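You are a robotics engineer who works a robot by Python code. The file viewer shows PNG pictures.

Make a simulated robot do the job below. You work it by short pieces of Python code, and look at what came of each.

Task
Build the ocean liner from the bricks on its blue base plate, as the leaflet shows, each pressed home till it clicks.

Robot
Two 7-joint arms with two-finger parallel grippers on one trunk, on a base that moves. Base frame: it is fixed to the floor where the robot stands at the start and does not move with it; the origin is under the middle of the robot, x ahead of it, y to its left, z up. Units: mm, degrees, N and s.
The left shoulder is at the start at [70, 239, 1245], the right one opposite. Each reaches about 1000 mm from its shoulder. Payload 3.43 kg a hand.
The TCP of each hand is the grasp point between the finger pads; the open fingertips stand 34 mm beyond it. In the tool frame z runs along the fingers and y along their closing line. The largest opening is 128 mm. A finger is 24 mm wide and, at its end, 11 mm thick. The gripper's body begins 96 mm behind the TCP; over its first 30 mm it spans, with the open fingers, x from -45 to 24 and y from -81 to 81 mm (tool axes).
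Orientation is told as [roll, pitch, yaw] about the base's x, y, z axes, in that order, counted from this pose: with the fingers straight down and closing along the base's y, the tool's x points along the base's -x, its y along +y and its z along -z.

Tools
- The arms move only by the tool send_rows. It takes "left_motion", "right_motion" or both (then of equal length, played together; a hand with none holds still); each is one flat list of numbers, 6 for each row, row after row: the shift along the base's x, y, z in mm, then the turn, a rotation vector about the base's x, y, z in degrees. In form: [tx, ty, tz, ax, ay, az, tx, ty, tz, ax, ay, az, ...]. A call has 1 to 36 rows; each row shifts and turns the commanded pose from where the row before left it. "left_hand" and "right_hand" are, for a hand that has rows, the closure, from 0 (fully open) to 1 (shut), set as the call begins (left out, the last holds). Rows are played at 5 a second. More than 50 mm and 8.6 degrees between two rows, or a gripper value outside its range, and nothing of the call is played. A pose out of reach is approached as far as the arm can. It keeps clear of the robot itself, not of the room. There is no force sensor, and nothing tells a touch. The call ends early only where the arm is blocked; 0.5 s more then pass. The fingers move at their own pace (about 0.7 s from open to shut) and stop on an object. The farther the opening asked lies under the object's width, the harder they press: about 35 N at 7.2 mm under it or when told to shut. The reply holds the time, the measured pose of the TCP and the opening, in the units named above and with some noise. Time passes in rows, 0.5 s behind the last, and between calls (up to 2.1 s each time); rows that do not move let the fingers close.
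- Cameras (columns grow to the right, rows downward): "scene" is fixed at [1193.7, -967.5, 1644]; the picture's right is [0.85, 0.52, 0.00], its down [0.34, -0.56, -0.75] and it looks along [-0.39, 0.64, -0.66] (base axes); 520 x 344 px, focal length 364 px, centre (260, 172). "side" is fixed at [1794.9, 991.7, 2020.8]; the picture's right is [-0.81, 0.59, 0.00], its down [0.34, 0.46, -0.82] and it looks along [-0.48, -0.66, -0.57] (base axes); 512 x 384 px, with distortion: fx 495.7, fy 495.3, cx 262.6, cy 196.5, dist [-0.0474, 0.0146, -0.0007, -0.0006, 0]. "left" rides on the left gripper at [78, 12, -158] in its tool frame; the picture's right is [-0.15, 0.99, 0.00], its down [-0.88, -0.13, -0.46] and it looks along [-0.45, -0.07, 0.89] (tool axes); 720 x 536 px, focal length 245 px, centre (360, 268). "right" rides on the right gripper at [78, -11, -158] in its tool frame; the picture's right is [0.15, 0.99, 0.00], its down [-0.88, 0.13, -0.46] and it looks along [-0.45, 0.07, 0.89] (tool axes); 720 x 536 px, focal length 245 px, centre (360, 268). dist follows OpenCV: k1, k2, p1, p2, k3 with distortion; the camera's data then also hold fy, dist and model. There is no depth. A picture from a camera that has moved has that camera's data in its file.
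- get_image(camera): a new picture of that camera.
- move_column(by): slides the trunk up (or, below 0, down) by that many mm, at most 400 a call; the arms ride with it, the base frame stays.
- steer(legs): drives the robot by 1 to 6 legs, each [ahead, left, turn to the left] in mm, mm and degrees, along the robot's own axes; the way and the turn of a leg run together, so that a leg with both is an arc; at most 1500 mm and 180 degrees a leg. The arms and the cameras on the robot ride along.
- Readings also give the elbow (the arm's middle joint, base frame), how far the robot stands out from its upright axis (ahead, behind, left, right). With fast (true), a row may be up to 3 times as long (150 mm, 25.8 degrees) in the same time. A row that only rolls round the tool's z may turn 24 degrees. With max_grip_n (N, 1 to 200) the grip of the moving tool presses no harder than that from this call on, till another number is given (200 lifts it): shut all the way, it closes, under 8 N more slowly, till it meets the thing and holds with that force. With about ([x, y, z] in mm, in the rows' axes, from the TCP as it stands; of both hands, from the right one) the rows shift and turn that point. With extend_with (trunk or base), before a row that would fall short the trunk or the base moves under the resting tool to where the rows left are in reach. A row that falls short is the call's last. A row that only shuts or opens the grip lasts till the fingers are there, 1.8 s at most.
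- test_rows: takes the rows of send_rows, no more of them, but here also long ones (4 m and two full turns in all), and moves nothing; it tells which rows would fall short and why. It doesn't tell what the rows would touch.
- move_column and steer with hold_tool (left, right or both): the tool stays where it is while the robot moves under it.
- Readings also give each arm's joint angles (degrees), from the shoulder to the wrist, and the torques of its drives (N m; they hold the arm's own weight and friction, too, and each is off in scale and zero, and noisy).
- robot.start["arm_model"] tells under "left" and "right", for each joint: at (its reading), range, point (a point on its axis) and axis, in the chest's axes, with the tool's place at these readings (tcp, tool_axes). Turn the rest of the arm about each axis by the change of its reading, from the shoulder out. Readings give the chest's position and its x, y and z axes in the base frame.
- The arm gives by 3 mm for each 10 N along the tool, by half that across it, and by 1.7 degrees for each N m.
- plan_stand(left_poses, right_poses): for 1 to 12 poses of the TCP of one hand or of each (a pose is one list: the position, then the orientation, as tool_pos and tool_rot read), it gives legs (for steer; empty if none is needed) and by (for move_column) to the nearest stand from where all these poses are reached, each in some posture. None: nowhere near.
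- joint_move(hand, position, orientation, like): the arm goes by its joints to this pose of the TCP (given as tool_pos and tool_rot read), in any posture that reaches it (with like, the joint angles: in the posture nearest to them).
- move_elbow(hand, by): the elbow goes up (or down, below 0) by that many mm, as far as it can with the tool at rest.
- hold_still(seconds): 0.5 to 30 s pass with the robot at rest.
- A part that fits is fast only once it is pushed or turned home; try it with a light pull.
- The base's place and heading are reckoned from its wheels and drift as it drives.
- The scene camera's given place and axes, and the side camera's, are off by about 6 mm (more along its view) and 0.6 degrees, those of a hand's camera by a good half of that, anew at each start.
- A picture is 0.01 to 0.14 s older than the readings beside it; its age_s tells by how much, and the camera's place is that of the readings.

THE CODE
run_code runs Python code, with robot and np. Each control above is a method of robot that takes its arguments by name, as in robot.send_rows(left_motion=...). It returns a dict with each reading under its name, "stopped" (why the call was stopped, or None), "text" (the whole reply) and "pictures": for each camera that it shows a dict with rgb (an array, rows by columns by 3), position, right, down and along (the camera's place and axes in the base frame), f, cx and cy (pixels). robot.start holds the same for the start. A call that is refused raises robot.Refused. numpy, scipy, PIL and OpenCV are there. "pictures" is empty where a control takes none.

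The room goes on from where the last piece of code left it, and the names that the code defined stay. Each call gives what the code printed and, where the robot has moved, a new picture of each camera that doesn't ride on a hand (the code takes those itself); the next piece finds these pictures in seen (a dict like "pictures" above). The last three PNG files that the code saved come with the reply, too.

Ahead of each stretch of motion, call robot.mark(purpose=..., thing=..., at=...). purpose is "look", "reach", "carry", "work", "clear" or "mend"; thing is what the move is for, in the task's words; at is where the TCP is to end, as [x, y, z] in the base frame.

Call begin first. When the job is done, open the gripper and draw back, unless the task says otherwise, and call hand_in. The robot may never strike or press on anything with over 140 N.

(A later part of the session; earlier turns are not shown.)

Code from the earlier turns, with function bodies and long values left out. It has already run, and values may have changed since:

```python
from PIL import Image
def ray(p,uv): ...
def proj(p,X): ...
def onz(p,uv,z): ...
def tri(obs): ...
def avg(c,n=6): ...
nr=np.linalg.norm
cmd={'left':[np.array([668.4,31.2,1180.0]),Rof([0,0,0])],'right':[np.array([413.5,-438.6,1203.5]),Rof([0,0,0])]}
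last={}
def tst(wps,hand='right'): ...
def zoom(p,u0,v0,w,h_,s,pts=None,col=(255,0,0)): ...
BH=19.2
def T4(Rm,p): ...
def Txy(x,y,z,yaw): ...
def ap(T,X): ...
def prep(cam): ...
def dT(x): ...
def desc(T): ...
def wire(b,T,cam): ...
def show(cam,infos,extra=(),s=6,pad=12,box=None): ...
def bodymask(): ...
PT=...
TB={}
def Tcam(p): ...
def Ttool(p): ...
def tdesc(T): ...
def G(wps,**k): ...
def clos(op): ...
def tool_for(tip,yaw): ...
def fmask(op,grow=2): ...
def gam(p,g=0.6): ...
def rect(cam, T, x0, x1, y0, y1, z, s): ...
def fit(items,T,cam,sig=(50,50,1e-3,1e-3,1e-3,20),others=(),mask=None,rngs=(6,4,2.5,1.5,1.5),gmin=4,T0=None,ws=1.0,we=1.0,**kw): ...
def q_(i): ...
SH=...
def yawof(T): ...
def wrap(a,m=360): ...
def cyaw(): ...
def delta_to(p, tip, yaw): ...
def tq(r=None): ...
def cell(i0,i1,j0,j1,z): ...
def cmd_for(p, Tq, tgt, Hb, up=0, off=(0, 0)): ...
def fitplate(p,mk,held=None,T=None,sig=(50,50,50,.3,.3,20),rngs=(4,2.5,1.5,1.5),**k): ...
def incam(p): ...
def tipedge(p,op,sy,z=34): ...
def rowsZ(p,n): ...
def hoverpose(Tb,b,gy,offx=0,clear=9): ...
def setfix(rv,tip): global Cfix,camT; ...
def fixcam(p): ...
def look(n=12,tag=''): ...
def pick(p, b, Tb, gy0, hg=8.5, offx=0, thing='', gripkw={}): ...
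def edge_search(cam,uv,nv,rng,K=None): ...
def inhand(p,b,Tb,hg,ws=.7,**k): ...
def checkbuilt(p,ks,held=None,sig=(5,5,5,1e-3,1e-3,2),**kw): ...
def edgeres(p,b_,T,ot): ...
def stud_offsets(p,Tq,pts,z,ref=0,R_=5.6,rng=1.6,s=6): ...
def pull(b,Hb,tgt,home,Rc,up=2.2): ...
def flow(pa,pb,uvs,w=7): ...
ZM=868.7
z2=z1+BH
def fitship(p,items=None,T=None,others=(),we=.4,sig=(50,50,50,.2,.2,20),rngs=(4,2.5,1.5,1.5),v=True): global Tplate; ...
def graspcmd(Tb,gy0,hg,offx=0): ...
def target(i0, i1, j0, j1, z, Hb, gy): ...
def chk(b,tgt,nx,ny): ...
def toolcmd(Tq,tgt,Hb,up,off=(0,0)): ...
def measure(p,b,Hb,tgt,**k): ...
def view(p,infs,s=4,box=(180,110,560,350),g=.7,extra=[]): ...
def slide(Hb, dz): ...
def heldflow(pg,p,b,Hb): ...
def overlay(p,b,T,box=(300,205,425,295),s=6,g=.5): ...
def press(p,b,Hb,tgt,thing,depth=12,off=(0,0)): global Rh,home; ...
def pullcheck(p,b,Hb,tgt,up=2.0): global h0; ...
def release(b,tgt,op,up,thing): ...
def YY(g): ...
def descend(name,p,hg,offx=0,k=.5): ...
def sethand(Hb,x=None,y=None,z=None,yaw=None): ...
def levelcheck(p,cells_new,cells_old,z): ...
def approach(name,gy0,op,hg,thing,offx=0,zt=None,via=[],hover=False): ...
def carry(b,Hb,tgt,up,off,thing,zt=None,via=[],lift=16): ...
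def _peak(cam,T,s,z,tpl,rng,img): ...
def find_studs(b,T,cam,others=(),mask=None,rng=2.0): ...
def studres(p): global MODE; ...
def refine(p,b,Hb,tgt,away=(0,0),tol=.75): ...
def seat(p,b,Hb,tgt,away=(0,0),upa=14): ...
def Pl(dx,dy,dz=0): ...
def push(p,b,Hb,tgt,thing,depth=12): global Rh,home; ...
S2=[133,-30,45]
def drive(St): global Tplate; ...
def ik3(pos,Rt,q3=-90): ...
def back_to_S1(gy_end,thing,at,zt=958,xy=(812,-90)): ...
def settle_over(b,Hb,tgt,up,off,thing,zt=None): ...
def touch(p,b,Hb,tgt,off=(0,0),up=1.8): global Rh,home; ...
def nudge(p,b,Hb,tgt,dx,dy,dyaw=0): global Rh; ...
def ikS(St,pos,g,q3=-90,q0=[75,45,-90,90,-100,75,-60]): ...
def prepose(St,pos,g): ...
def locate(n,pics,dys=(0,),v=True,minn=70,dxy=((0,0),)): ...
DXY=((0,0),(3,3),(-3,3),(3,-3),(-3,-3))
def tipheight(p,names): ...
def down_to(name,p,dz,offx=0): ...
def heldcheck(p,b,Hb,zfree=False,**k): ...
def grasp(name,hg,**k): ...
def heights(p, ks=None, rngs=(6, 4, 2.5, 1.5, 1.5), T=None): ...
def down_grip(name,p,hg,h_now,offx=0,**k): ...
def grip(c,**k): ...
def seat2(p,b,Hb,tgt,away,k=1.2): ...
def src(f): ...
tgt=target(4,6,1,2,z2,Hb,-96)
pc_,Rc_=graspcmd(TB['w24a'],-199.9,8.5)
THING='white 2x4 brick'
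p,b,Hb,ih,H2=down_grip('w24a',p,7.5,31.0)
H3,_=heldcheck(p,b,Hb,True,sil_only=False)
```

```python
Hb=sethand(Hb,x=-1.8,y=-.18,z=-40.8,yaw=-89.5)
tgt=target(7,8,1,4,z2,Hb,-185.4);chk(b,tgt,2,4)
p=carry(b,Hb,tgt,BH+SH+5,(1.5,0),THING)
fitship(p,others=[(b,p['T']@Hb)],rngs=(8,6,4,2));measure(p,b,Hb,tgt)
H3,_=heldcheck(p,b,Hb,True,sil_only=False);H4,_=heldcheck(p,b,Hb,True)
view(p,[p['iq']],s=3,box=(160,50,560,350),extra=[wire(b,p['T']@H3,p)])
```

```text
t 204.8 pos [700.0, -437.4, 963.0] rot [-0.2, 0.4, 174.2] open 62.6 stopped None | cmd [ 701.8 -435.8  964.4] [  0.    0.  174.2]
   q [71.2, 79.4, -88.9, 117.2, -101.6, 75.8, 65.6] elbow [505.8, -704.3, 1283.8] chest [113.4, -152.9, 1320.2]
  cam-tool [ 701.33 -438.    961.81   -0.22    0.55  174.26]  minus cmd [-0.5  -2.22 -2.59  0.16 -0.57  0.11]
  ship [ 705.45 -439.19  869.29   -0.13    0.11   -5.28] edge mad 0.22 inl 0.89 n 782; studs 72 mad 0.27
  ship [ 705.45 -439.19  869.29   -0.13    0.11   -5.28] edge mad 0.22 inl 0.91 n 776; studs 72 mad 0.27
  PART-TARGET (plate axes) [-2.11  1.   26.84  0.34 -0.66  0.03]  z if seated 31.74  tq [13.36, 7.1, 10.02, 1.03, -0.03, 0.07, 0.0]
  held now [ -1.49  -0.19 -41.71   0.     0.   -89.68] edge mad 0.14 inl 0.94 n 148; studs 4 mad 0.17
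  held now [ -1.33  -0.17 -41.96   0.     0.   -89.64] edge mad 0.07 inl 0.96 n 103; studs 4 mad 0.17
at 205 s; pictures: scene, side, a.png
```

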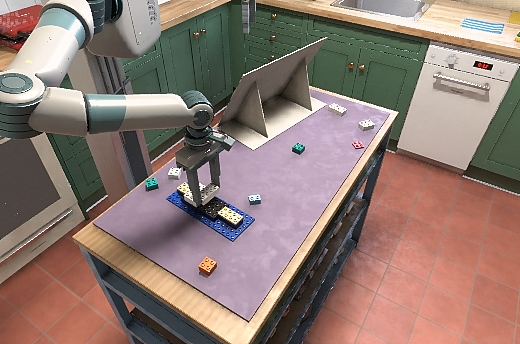

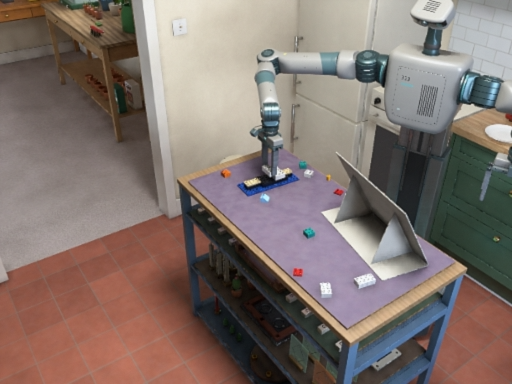

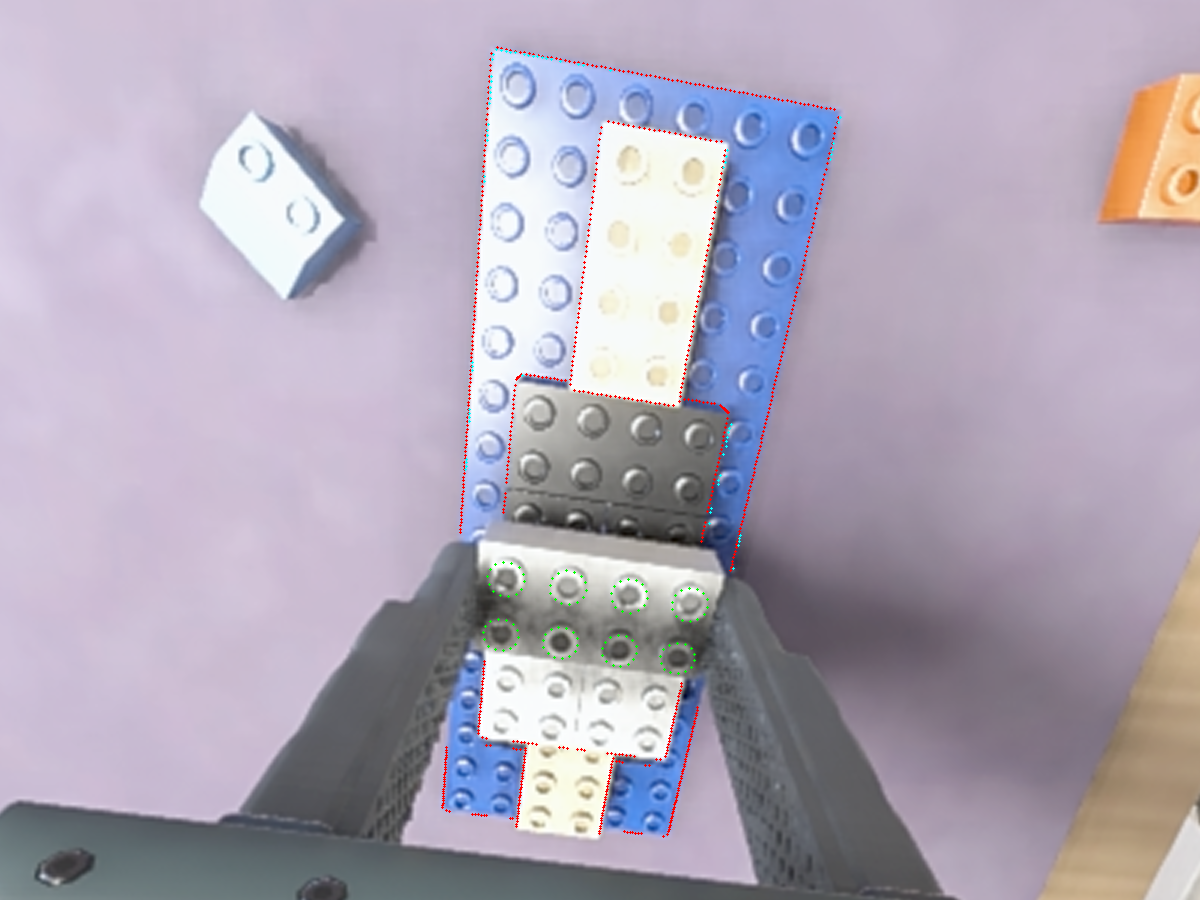

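```python
Hb=sethand(Hb,x=-1.45,y=-.18,z=-41.7,yaw=-89.65)
measure(p,b,Hb,tgt);pH2=p
p=seat(p,b,Hb,tgt,away=(1.7,0))
H3,_=heldcheck(p,b,Hb,True,sil_only=False)
view(p,[p['iq']],s=4,box=(220,140,520,340),extra=[wire(b,p['T']@Hb,p)])
```

```text
ship [ 705.45 -439.19  869.29   -0.13    0.11   -5.28] edge mad 0.22 inl 0.91 n 777; studs 72 mad 0.27
  PART-TARGET (plate axes) [-2.45  1.01 25.94  0.34 -0.66 -0.12]  z if seated 31.67  tq [13.36, 7.1, 10.02, 1.03, -0.03, 0.07, 0.0]
t 206.5 pos [703.8, -439.8, 943.0] rot [-0.2, 0.4, 174.2] open 62.6 stopped None | cmd [ 704.6 -437.1  944.5] [  0.    0.  174.3]
   q [69.3, 78.5, -89.6, 115.3, -102.9, 73.5, 65.1] elbow [506.4, -701.6, 1280.2] chest [113.3, -153.0, 1320.2]
  cam-tool [ 704.19 -440.73  941.93   -0.2     0.47  174.18]  minus cmd [-0.45 -3.63 -2.53  0.15 -0.49 -0.07]
  ship [ 704.06 -440.6   868.83   -0.18    0.28   -5.34] edge mad 0.22 inl 0.90 n 673; studs 63 mad 0.26
  PART-TARGET (plate axes) [ 1.78  0.08  6.53  0.38 -0.75 -0.12]  z if seated 2.10  tq [13.25, 7.1, 9.7, 1.04, -0.06, -0.12, -0.06]
  held now [ -1.44  -0.22 -41.82   0.     0.   -89.63] edge mad 0.19 inl 0.95 n 146; studs 4 mad 0.17
at 207 s; pictures: scene, side, a.png
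```

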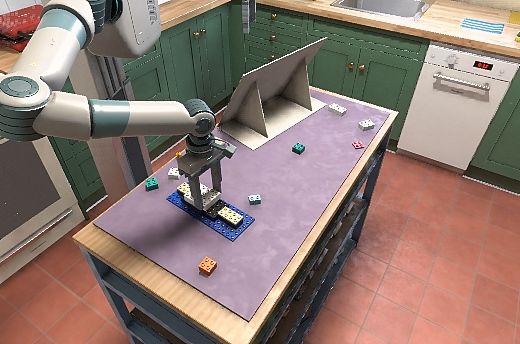

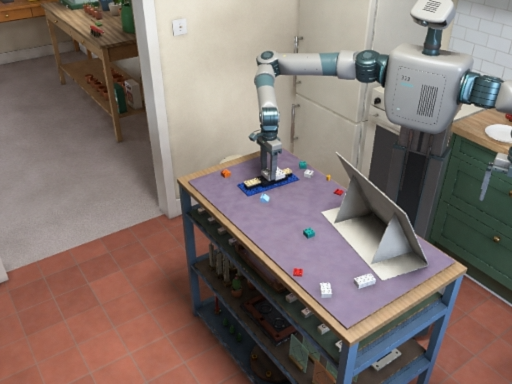

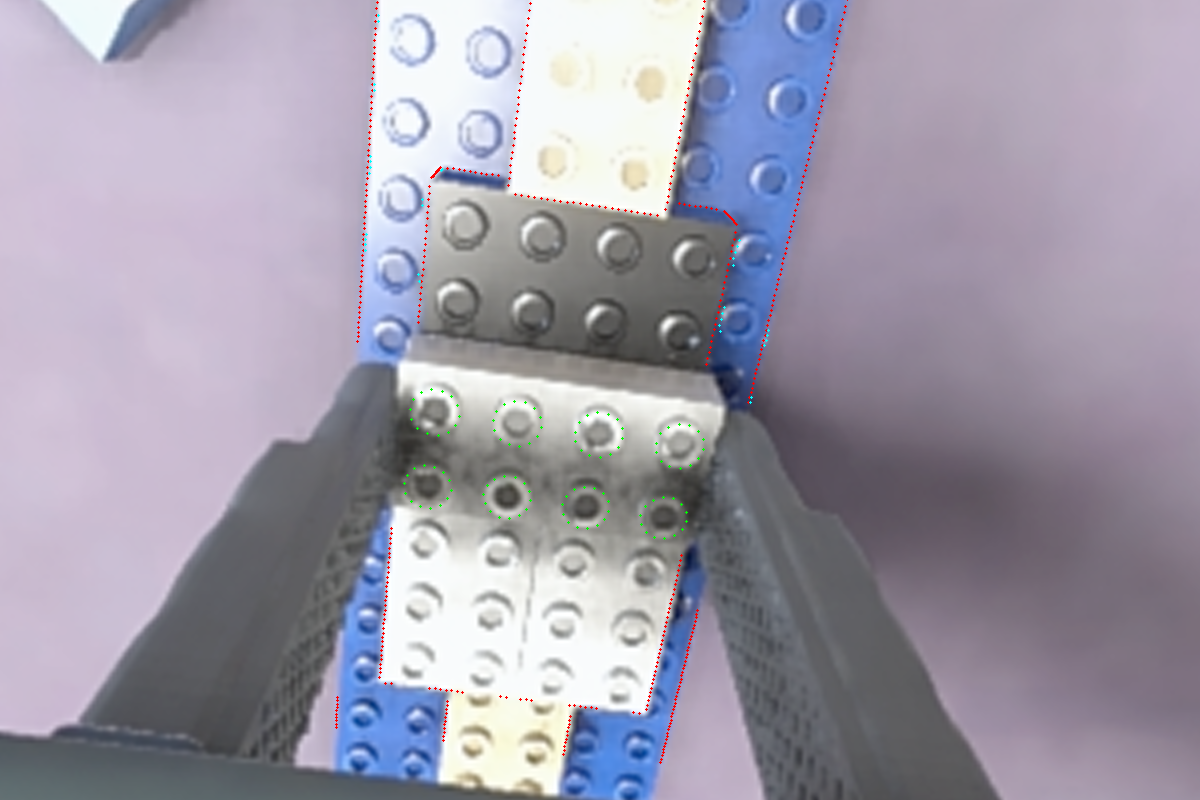

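```python
p=touch(p,b,Hb,tgt,off=(-0.1,-0.2))
```

```text
t 207.9 pos [702.6, -439.8, 938.6] rot [-0.3, 0.4, 174.6] open 62.6 stopped None | cmd [ 702.7 -437.2  939.7] [  0.    0.  174.4]
   q [68.8, 78.4, -89.7, 115.3, -103.3, 73.0, 64.9] elbow [509.6, -701.2, 1275.6] chest [112.5, -152.3, 1321.6]
  cam-tool [ 703.14 -440.96  939.02   -0.15    0.41  174.58]  minus cmd [ 0.43 -3.73 -0.72  0.11 -0.42  0.2 ]
  ship [ 705.04 -440.75  869.89   -0.18    0.37   -5.18] edge mad 0.21 inl 0.87 n 664; studs 63 mad 0.32
  PART-TARGET (plate axes) [-0.3  -0.18  2.54  0.34 -0.78  0.11]  z if seated 3.33  tq [12.43, 6.94, 9.25, 0.41, 0.03, 0.04, -0.17]
at 208 s; pictures: scene, side
```

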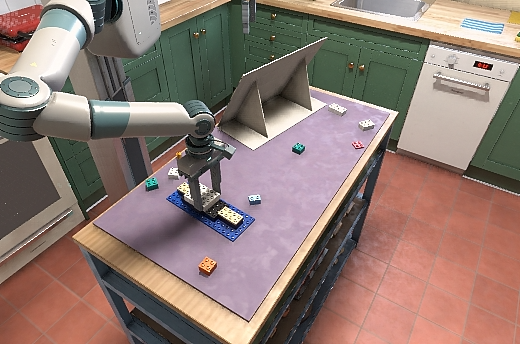

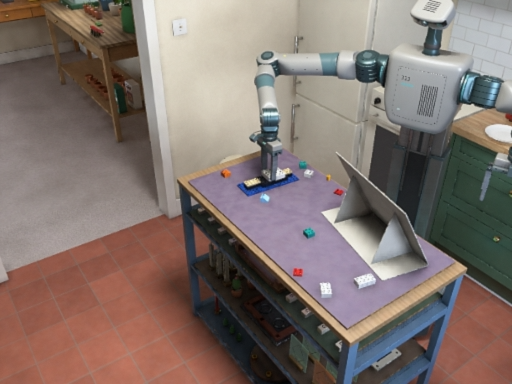

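```python
p=push(p,b,Hb,tgt,THING,depth=12)
H3,_=heldcheck(p,b,Hb,True,sil_only=False)
view(p,[p['iq']],s=6,box=(270,190,470,330),g=1.2,extra=[wire(b,p['Tq']@tgt,p)])
```

```text
t 209.1 pos [702.5, -438.9, 934.9] rot [0.1, 0.5, 174.6] open 62.6 stopped None | cmd [ 702.7 -437.2  925.9] [  0.    0.  174.4]
   q [68.2, 78.0, -89.7, 114.6, -103.7, 72.8, 64.8] elbow [509.2, -698.3, 1276.2] chest [108.9, -152.1, 1320.4]
  cam-tool [ 703.02 -441.61  936.2     0.12    0.68  174.53]  minus cmd [ 0.32 -4.38 10.26 -0.18 -0.67  0.15]
  ship [ 705.13 -441.64  870.69   -0.19    0.21   -5.33] edge mad 0.25 inl 0.88 n 658; studs 61 mad 0.30
  PART-TARGET (plate axes) [-0.24 -0.15 -1.07  0.07 -0.9   0.2 ]  z if seated -0.42  tq [5.3, 3.31, 2.88, 0.21, 0.23, -0.93, -0.09]
  held now [ -1.9   -0.25 -40.95  -0.     0.   -89.67] edge mad 0.05 inl 0.95 n 63; studs 4 mad 0.11
at 209 s; pictures: scene, side, a.png
```

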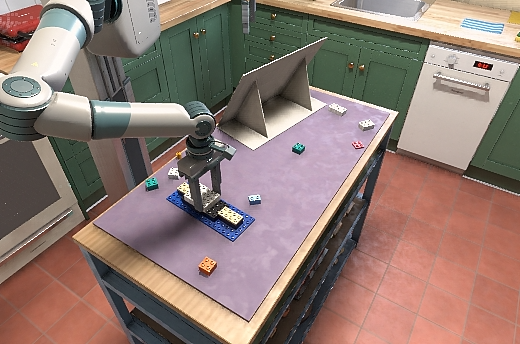

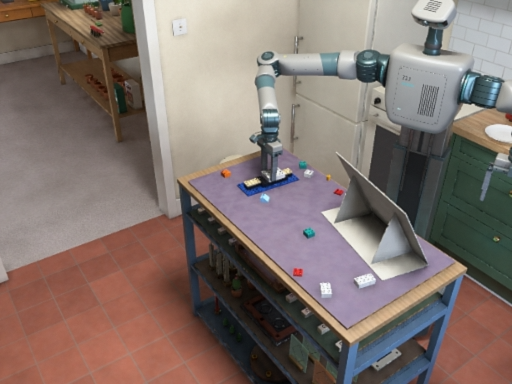

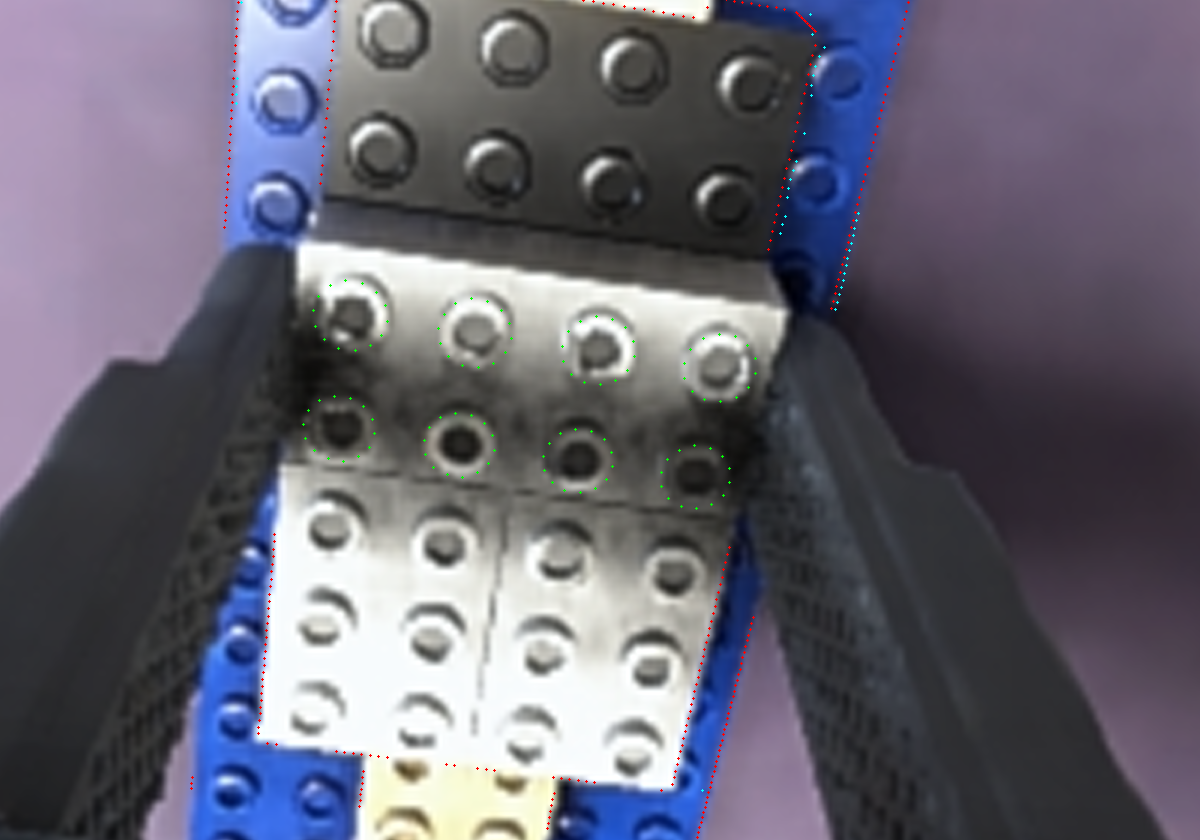

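```python
Hb=sethand(Hb,x=-1.8,z=-41.0)
p=pullcheck(p,b,Hb,tgt,up=1.5)
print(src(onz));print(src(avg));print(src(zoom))
ps=avg('scene',8);pd=avg('side',8)
Image.fromarray(zoom(ps,(200,25,400,165),6) if False else np.array(Image.fromarray(ps['rgb'].astype(np.uint8)[25:165,200:400]).resize((1200,840),Image.BICUBIC))).save('a.png')
Image.fromarray(np.array(Image.fromarray(pd['rgb'].astype(np.uint8)[140:310,280:460]).resize((1080,1020),Image.BICUBIC))).save('b.png')
```

```text
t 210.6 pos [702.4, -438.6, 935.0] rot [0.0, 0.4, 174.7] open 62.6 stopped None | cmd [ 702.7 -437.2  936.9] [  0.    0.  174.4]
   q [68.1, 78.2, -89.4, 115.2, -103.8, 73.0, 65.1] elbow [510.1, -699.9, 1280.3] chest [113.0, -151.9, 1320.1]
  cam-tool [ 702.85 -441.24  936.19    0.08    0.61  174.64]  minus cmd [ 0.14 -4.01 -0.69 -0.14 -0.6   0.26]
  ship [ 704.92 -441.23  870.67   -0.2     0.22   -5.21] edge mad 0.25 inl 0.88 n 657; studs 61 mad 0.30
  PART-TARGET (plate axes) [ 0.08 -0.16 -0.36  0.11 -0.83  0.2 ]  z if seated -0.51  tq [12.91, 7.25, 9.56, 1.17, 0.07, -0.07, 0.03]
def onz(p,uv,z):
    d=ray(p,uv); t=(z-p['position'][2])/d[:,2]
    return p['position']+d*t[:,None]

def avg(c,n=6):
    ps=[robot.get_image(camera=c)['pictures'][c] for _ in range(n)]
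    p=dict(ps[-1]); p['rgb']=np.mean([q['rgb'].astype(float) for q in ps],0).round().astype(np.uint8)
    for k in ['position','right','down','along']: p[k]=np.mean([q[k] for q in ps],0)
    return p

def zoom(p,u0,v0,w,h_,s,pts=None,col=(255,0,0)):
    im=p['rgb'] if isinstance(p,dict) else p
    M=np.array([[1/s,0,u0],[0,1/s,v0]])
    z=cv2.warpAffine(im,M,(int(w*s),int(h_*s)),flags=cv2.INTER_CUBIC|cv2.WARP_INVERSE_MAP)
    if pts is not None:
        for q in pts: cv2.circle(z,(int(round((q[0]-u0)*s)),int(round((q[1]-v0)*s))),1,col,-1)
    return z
at 211 s; pictures: scene, side, a.png, b.png
```

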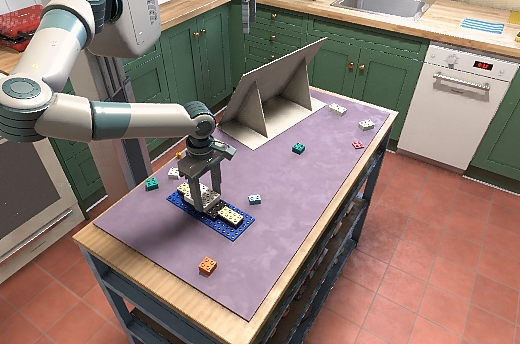

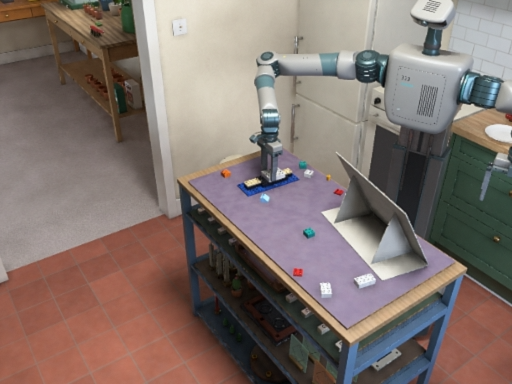

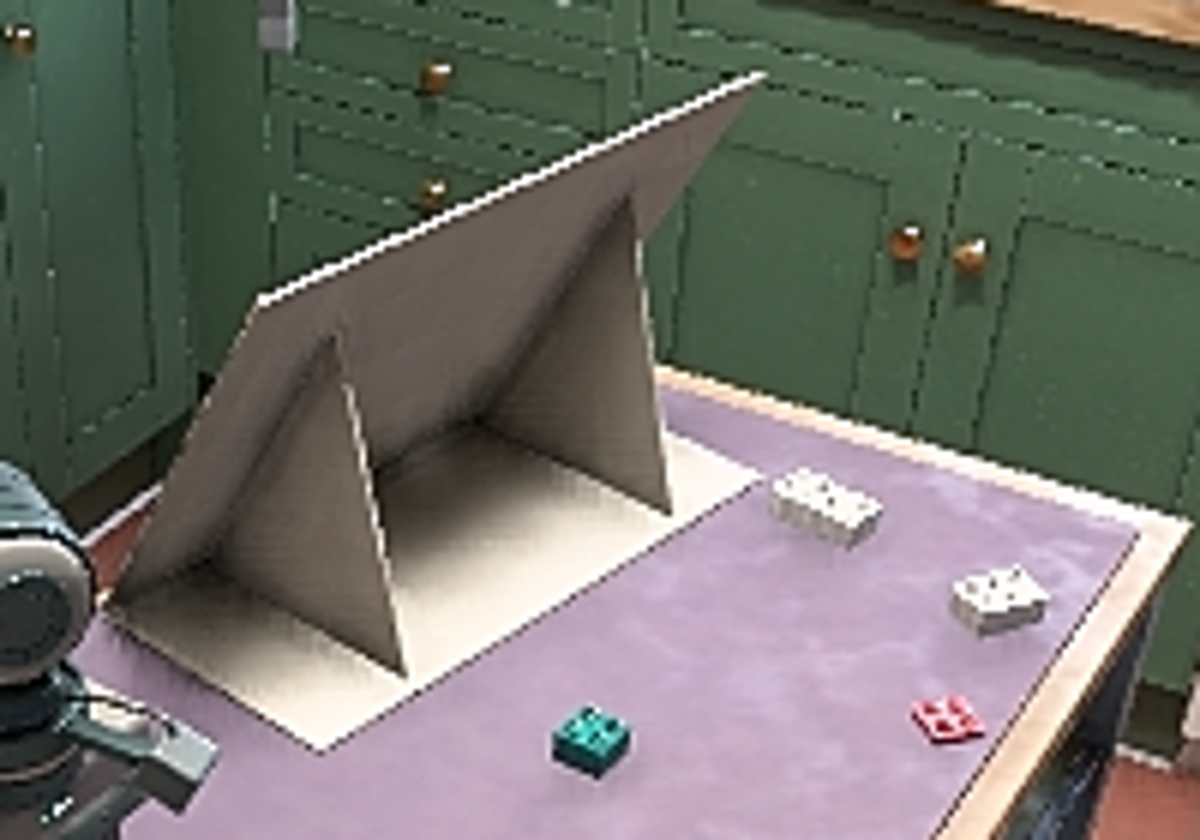

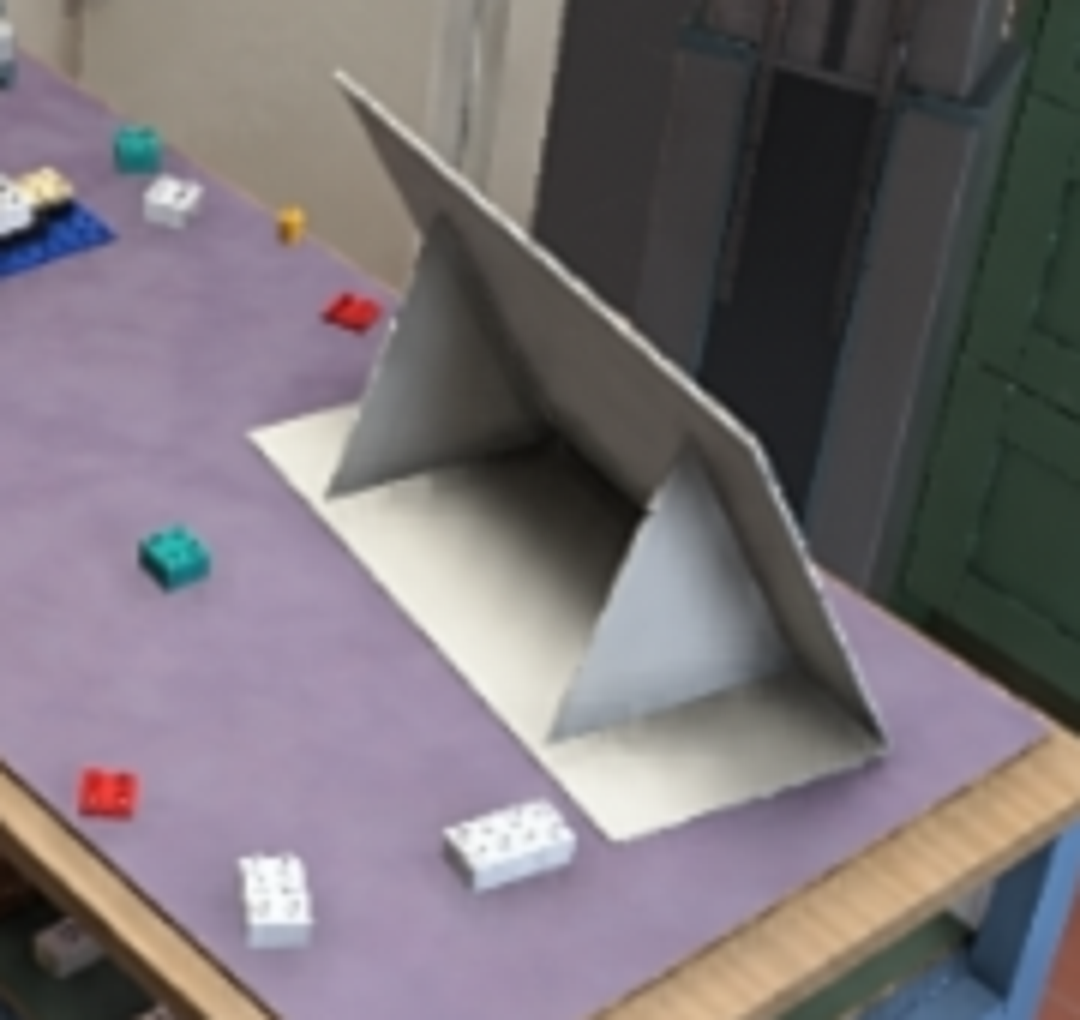

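```python
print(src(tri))
S=lambda u,v:[200+(u+.5)/6-.5,25+(v+.5)/6-.5]
D=lambda u,v:[280+(u+.5)/6-.5,140+(v+.5)/6-.5]
pairs={'topL':(S(765,75),D(755,445)),'topR':(S(260,300),D(337,72)),'baseL':(S(762,476),D(618,840)),'baseR':(S(320,750),D(247,434)),'tri2 foot':(S(670,514),D(550,740)),'tri2 top':(S(630,190),D(685,445)),'tri1 foot':(S(404,677),D(328,496)),'tri1 top':(S(333,335),D(440,215)),'w24b':(S(826,500),D(510,828)),'w23c':(S(998,590),D(274,888))}
def tri2(a,b_):
    o=[ps['position'],pd['position']];d=[ray(ps,np.array([a]))[0],ray(pd,np.array([b_]))[0]];d=[x/nr(x) for x in d]
    A=sum(np.eye(3)-np.outer(x,x) for x in d);B=sum((np.eye(3)-np.outer(x,x))@oo for x,oo in zip(d,o));return np.linalg.solve(A,B)
W={k:tri2(*v) for k,v in pairs.items()}
e=W['topL']-W['topR'];e[2]=0;e/=nr(e);n_=np.array([e[1],-e[0],0])
for k,v in W.items(): print(k,v.round(0),'rel to w24b: along %.0f, behind %.0f'%((v-W['w24b'])@e,(v-W['w24b'])@n_))
ikS(S2,[814,240,910],-103.5);ikS(S2,[814,240,960],-103.5);ikS(S2,[850,150,960],-103.5)
ikS([160,-10,45],[814,240,910],-103.5)
ikS(S2,[948,194,910],-123);ikS(S2,[948,194,910],-213)
```

```text
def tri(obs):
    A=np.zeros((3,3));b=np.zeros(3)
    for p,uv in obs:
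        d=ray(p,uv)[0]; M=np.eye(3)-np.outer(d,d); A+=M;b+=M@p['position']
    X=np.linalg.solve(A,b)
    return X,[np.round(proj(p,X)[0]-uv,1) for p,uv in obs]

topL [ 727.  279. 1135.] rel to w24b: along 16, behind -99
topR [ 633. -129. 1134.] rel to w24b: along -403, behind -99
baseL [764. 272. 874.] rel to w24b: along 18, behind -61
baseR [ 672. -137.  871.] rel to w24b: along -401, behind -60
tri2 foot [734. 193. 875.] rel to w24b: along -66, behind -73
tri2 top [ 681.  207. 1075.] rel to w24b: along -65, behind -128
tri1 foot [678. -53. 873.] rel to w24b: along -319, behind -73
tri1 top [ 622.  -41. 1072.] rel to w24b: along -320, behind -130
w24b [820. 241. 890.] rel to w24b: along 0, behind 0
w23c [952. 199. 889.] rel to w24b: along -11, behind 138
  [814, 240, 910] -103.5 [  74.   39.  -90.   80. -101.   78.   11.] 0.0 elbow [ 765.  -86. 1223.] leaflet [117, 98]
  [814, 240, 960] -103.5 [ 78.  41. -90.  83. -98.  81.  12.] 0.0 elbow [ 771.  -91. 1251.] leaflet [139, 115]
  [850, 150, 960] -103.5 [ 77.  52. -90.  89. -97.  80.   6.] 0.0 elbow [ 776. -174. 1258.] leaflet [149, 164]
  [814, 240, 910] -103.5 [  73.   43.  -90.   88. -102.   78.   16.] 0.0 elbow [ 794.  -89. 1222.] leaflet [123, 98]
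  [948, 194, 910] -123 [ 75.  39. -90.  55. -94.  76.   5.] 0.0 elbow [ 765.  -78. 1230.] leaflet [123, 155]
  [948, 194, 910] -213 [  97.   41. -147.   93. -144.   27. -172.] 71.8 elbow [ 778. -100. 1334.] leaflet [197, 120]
at 211 s; pictures: none, as the robot has not moved
```

```python
Tt=T4(cmd['right'][1],last['r']['right_tool_pos'])
pts=[]
for zz in (-96,-126,-160,-200,-225,-260):
    for a in np.linspace(0,2*np.pi,40): pts.append([50*np.cos(a),50*np.sin(a),zz]) if zz in(-200,-225,-260) else None
    for yy in (-99,-81,81,99): pts.append([0,yy,zz])
X=ap(Tt,np.array(pts))
A=zoom(ps,150,90,110,130,8,proj(ps,X));B=zoom(pd,230,80,85,115,9,proj(pd,X))
Image.fromarray(np.hstack([A[:1035],B[:1035]])).save('a.png')
```

```text
at 211 s; pictures: a.png
```

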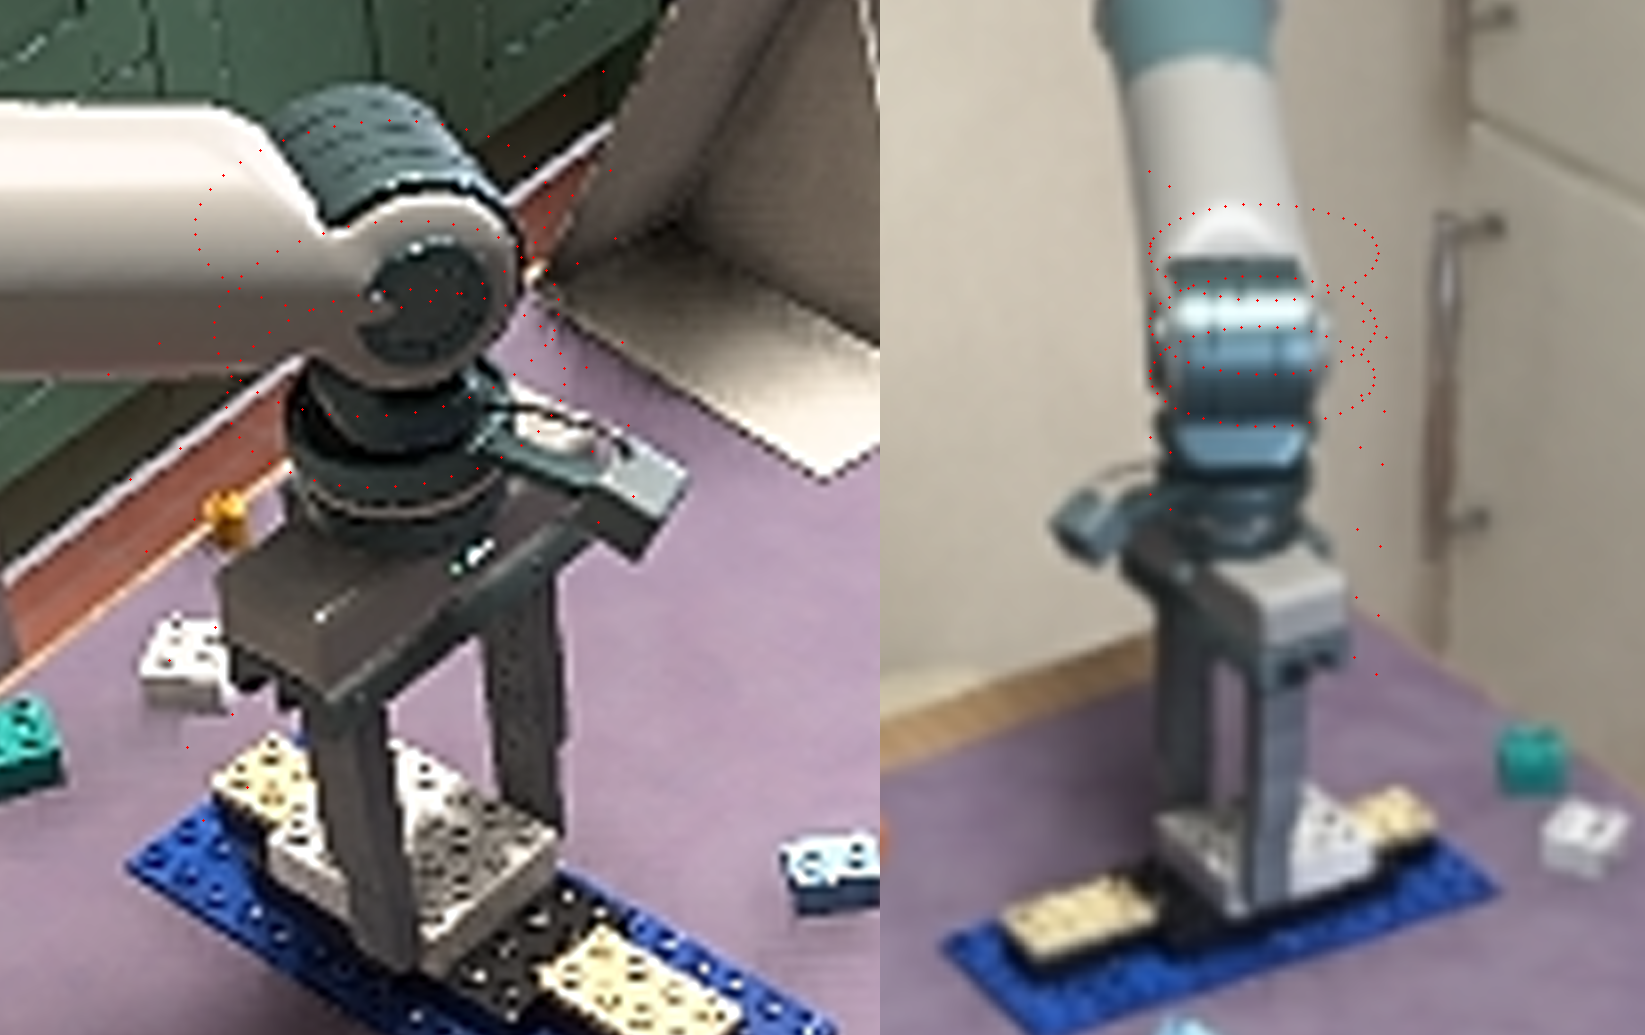

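```python
release(b,tgt,84,28,THING)
THING='second white 2x4 brick'
TB['w24b']=Txy(816,239,ZM,-13.4)
robot.mark(purpose='reach',thing=THING,at=[816.,239.,910.])
pp_,Rp_=prepose(S2,[862,190,962],-103.4)
G([(pp_,Rp_)],astep=8.4)
r=drive(S2)
p=look(12,'near w24b')
locate('w24b',[p],dys=(0,-4,4),dxy=((0,0),(6,0),(-6,0),(0,6),(0,-6),(5,5),(-5,5),(5,-5),(-5,-5)),minn=40)
locate('w23c',[p],dys=(0,-6,6),dxy=((0,0),(6,0),(-6,0),(0,6),(0,-6),(5,5),(-5,5),(5,-5),(-5,-5)),minn=40)
view(p,[],s=2,box=(60,0,660,400),extra=[wire(PT[n][0],TB[n],p) for n in('w24b','w23c')])
```

```text
t 212.2 pos [702.1, -439.3, 963.1] rot [0.0, 0.4, 174.7] open 83.7 stopped None | cmd [ 702.7 -437.2  964.9] [  0.    0.  174.4]
   q [70.1, 79.3, -87.5, 116.8, -101.6, 76.3, 64.8] elbow [504.3, -702.7, 1288.0] chest [113.0, -152.0, 1320.1]
t 214.2 pos [862.6, -259.3, 961.7] rot [-0.2, 0.1, -127.5] open 83.7 stopped None | cmd [ 862.9 -255.6  962. ] [   0.     0.  -127.8]
   q [78.5, 47.6, -89.8, 83.0, -96.6, 80.5, 4.0] elbow [650.7, -517.0, 1259.8] chest [113.9, -151.2, 1320.6]
base [138.5, -27.5, 45.4] None
t 216.3 pos [864.3, 190.4, 962.2] rot [-0.3, 0.2, -102.9] open 83.7 stopped None | cmd [865.9 197.6 962. ] [   0.    0. -103.]
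   q [78.5, 47.6, -89.8, 83.1, -96.7, 80.4, 4.0] elbow [779.5, -136.0, 1257.1] chest [138.2, -23.5, 1320.3]
  cam-tool [ 863.98  188.68  962.59   -0.15    0.21 -102.92]  minus cmd [-1.97 -8.9   0.59  0.24  0.1   0.08]
   w24b near w24b [813.99 235.99 -13.55] edge mad 0.12 inl 0.84 n 172; studs 8 mad 0.44
   w23c near w24b [947.66 191.74  55.04] edge mad 0.14 inl 0.99 n 135; studs 6 mad 0.35
Traceback (most recent call last):
  File "code119", line 11, in <module>
    view(p,[],s=2,box=(60,0,660,400),extra=[wire(PT[n][0],TB[n],p) for n in('w24b','w23c')])
    ~~~~^^^^^^^^^^^^^^^^^^^^^^^^^^^^^^^^^^^^^^^^^^^^^^^^^^^^^^^^^^^^^^^^^^^^^^^^^^^^^^^^^^^^
  File "code55", line 28, in view
    def view(p,infs,s=4,box=(180,110,560,350),g=.7,extra=[]): Image.fromarray(show(gam(p,g),infs,extra,s=s,box=box)).save('a.png')
                                                                              ~~~~^^^^^^^^^^^^^^^^^^^^^^^^^^^^^^^^^
  File "code20", line 112, in show
    allp=np.concatenate([i['uv'] for i in infos]);u0,v0=np.floor(allp.min(0)-pad);u1,v1=allp.max(0)+pad
ValueError: need at least one array to concatenate
at 216 s; pictures: scene, side
```

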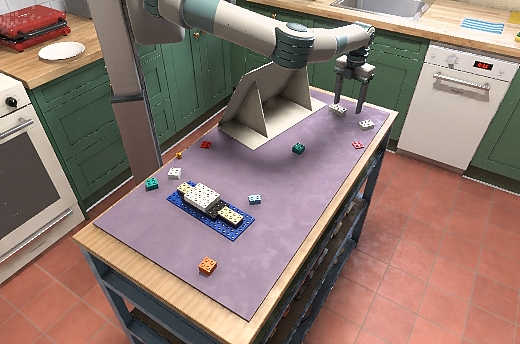

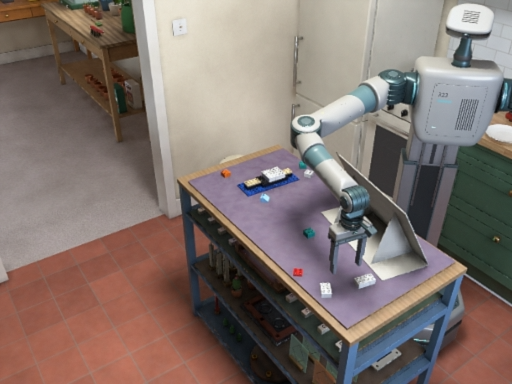

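```python
Image.fromarray(show(gam(p,.7),[p['last'][1]],[wire(PT[n][0],TB[n],p) for n in('w24b','w23c')],s=2,box=(60,0,660,400))).save('b.png')
def hover_from(name,p,htip,offx=0,via=[],pre=10):
    Tb=TB[name];gy=yawof(p['T'])+wrap(desc(Tb)[5]-yawof(p['T']),90)
    tip=ap(Tb,[offx,0,0]);tip[2]=ZM+htip
    pc,Rc,d,dy=delta_to(p,tip,gy);p0=cmd['right'][0];v=pc[:2]-p0[:2];v/=max(nr(v),1)
    robot.mark(purpose='reach',thing=THING,at=[float(x) for x in pc-[0,0,htip-8]])
    G(list(via)+[([*(pc[:2]-8*v),pc[2]+pre*.5],Rc,30),(pc,Rc,12)]+rowsZ(pc,2));return look(16,'over '+name)
p=hover_from('w24b',p,33)
locate('w24b',[p],dys=(0,-3,3),dxy=DXY,minn=40)
tipheight(p,['w24b'])
view(p,[p['last'][1]],s=3,box=(160,60,560,400))
```

```text
t 217.6 pos [813.2, 237.8, 935.1] rot [-0.1, 0.1, -103.5] open 83.7 stopped None | cmd [816.  244.8 935.1] [   0.     0.  -103.6]
   q [76.3, 41.8, -90.3, 84.6, -99.4, 79.3, 12.3] elbow [770.4, -97.4, 1240.7] chest [138.0, -24.0, 1320.6]
  cam-tool [ 813.86  236.88  936.17   -0.17    0.3  -103.31]  minus cmd [-2.16 -7.88  1.05  0.33  0.1   0.31]
   w24b over w24b [814.66 237.59 -13.55] edge mad 0.08 inl 1.00 n 164; studs 8 mad 0.45
    w24b tips above mat 33.2 +- 0.5 edge mad 0.09 inl 0.94 n 214; studs 8 mad 0.46
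    by readings 33.5, 32.4
at 218 s; pictures: scene, side, b.png, a.png
```

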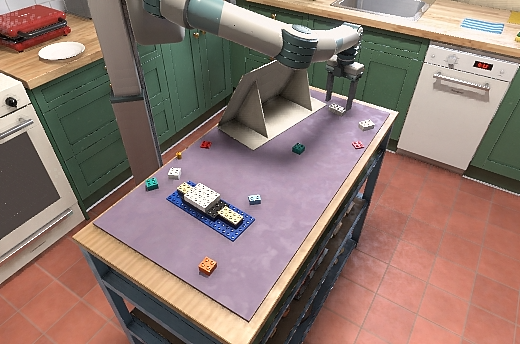

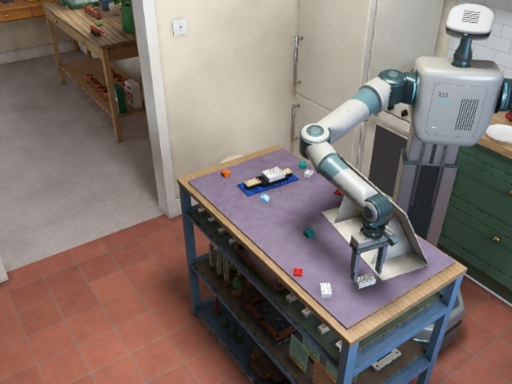

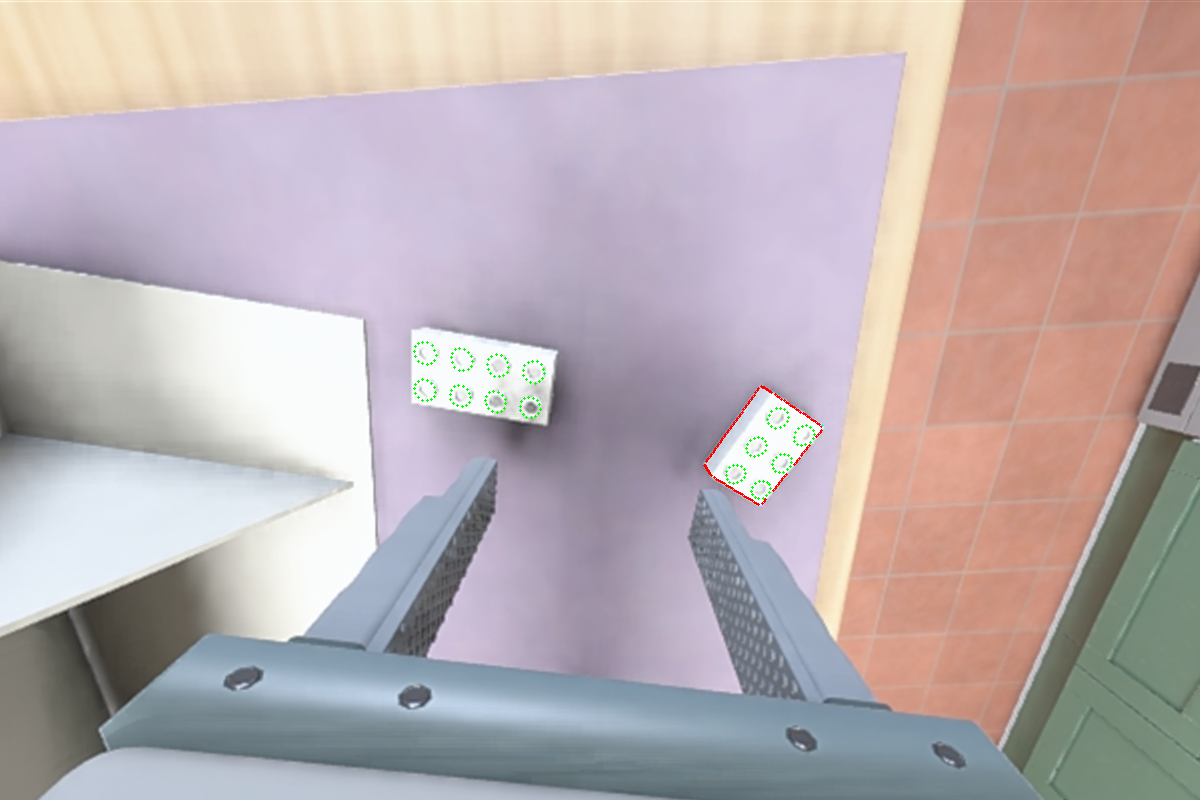

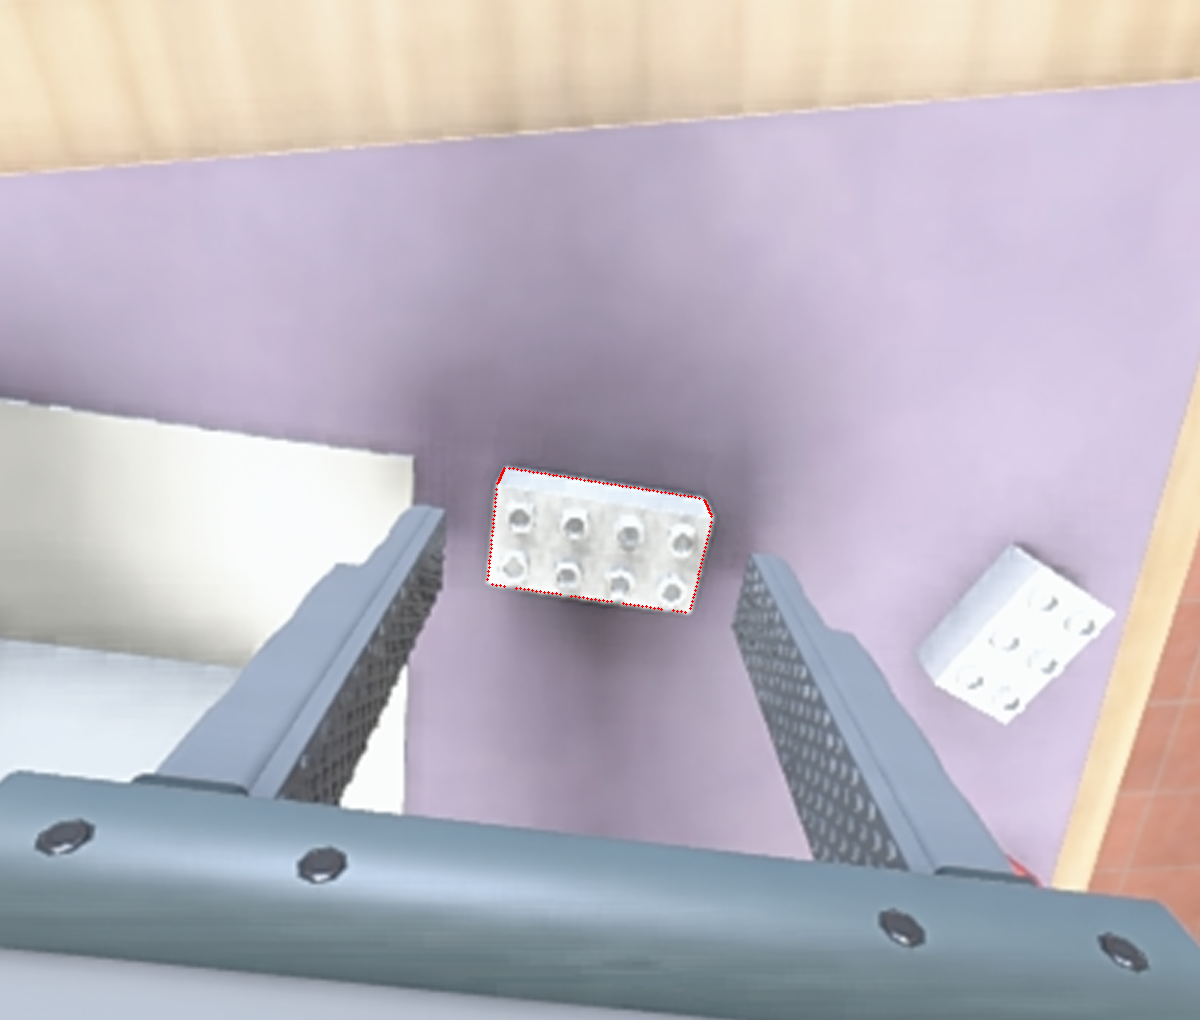

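```python
locate('w23c',[p],dys=(0,),minn=40)
p,b,Hb,ih,H2=down_grip('w24b',p,7.5,33.2)
H3,_=heldcheck(p,b,Hb,True,sil_only=False)
tipheight(p,['w24b'])
Image.fromarray(overlay(p,b,p['T']@H3,box=(280,190,440,300))).save('a.png')
```

```text
w23c over w24b [948.45 193.53  55.36] edge mad 0.16 inl 0.85 n 123; studs 6 mad 0.25
t 218.7 pos [815.6, 238.4, 910.5] rot [-0.2, 0.1, -104.0] open 83.7 stopped None | cmd [816.9 245.3 909.4] [   0.     0.  -103.9]
   q [74.2, 40.8, -90.7, 82.3, -100.5, 77.3, 11.8] elbow [768.3, -93.0, 1225.6] chest [138.1, -24.0, 1320.6]
t 219.7 pos [815.9, 238.2, 910.0] rot [-0.1, 0.0, -104.0] open 62.2 stopped None | cmd [816.9 245.3 909.4] [   0.     0.  -103.9]
   q [74.2, 40.8, -90.7, 82.3, -100.5, 77.4, 11.8] elbow [768.3, -93.0, 1225.6] chest [138.0, -24.1, 1320.6]
  cam-tool [ 816.19  236.71  909.28   -0.16    0.14 -103.9 ]  minus cmd [-0.69 -8.56 -0.13  0.17  0.12 -0.04]
  in hand [  0.97  -0.18 -41.5   -0.    -0.    90.14] edge mad 0.08 inl 1.00 n 93; studs 4 mad 0.52
  held now [  0.9   -0.19 -41.28  -0.    -0.    90.15] edge mad 0.07 inl 1.00 n 93; studs 4 mad 0.54
  held now [  1.01  -0.18 -41.4   -0.    -0.    90.16] edge mad 0.08 inl 1.00 n 137; studs 4 mad 0.61
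    w24b tips above mat 7.3 +- 0.8 edge mad 0.09 inl 1.00 n 138; studs 4 mad 0.59
    by readings 6.6, 7.3
at 220 s; pictures: scene, side, a.png
```

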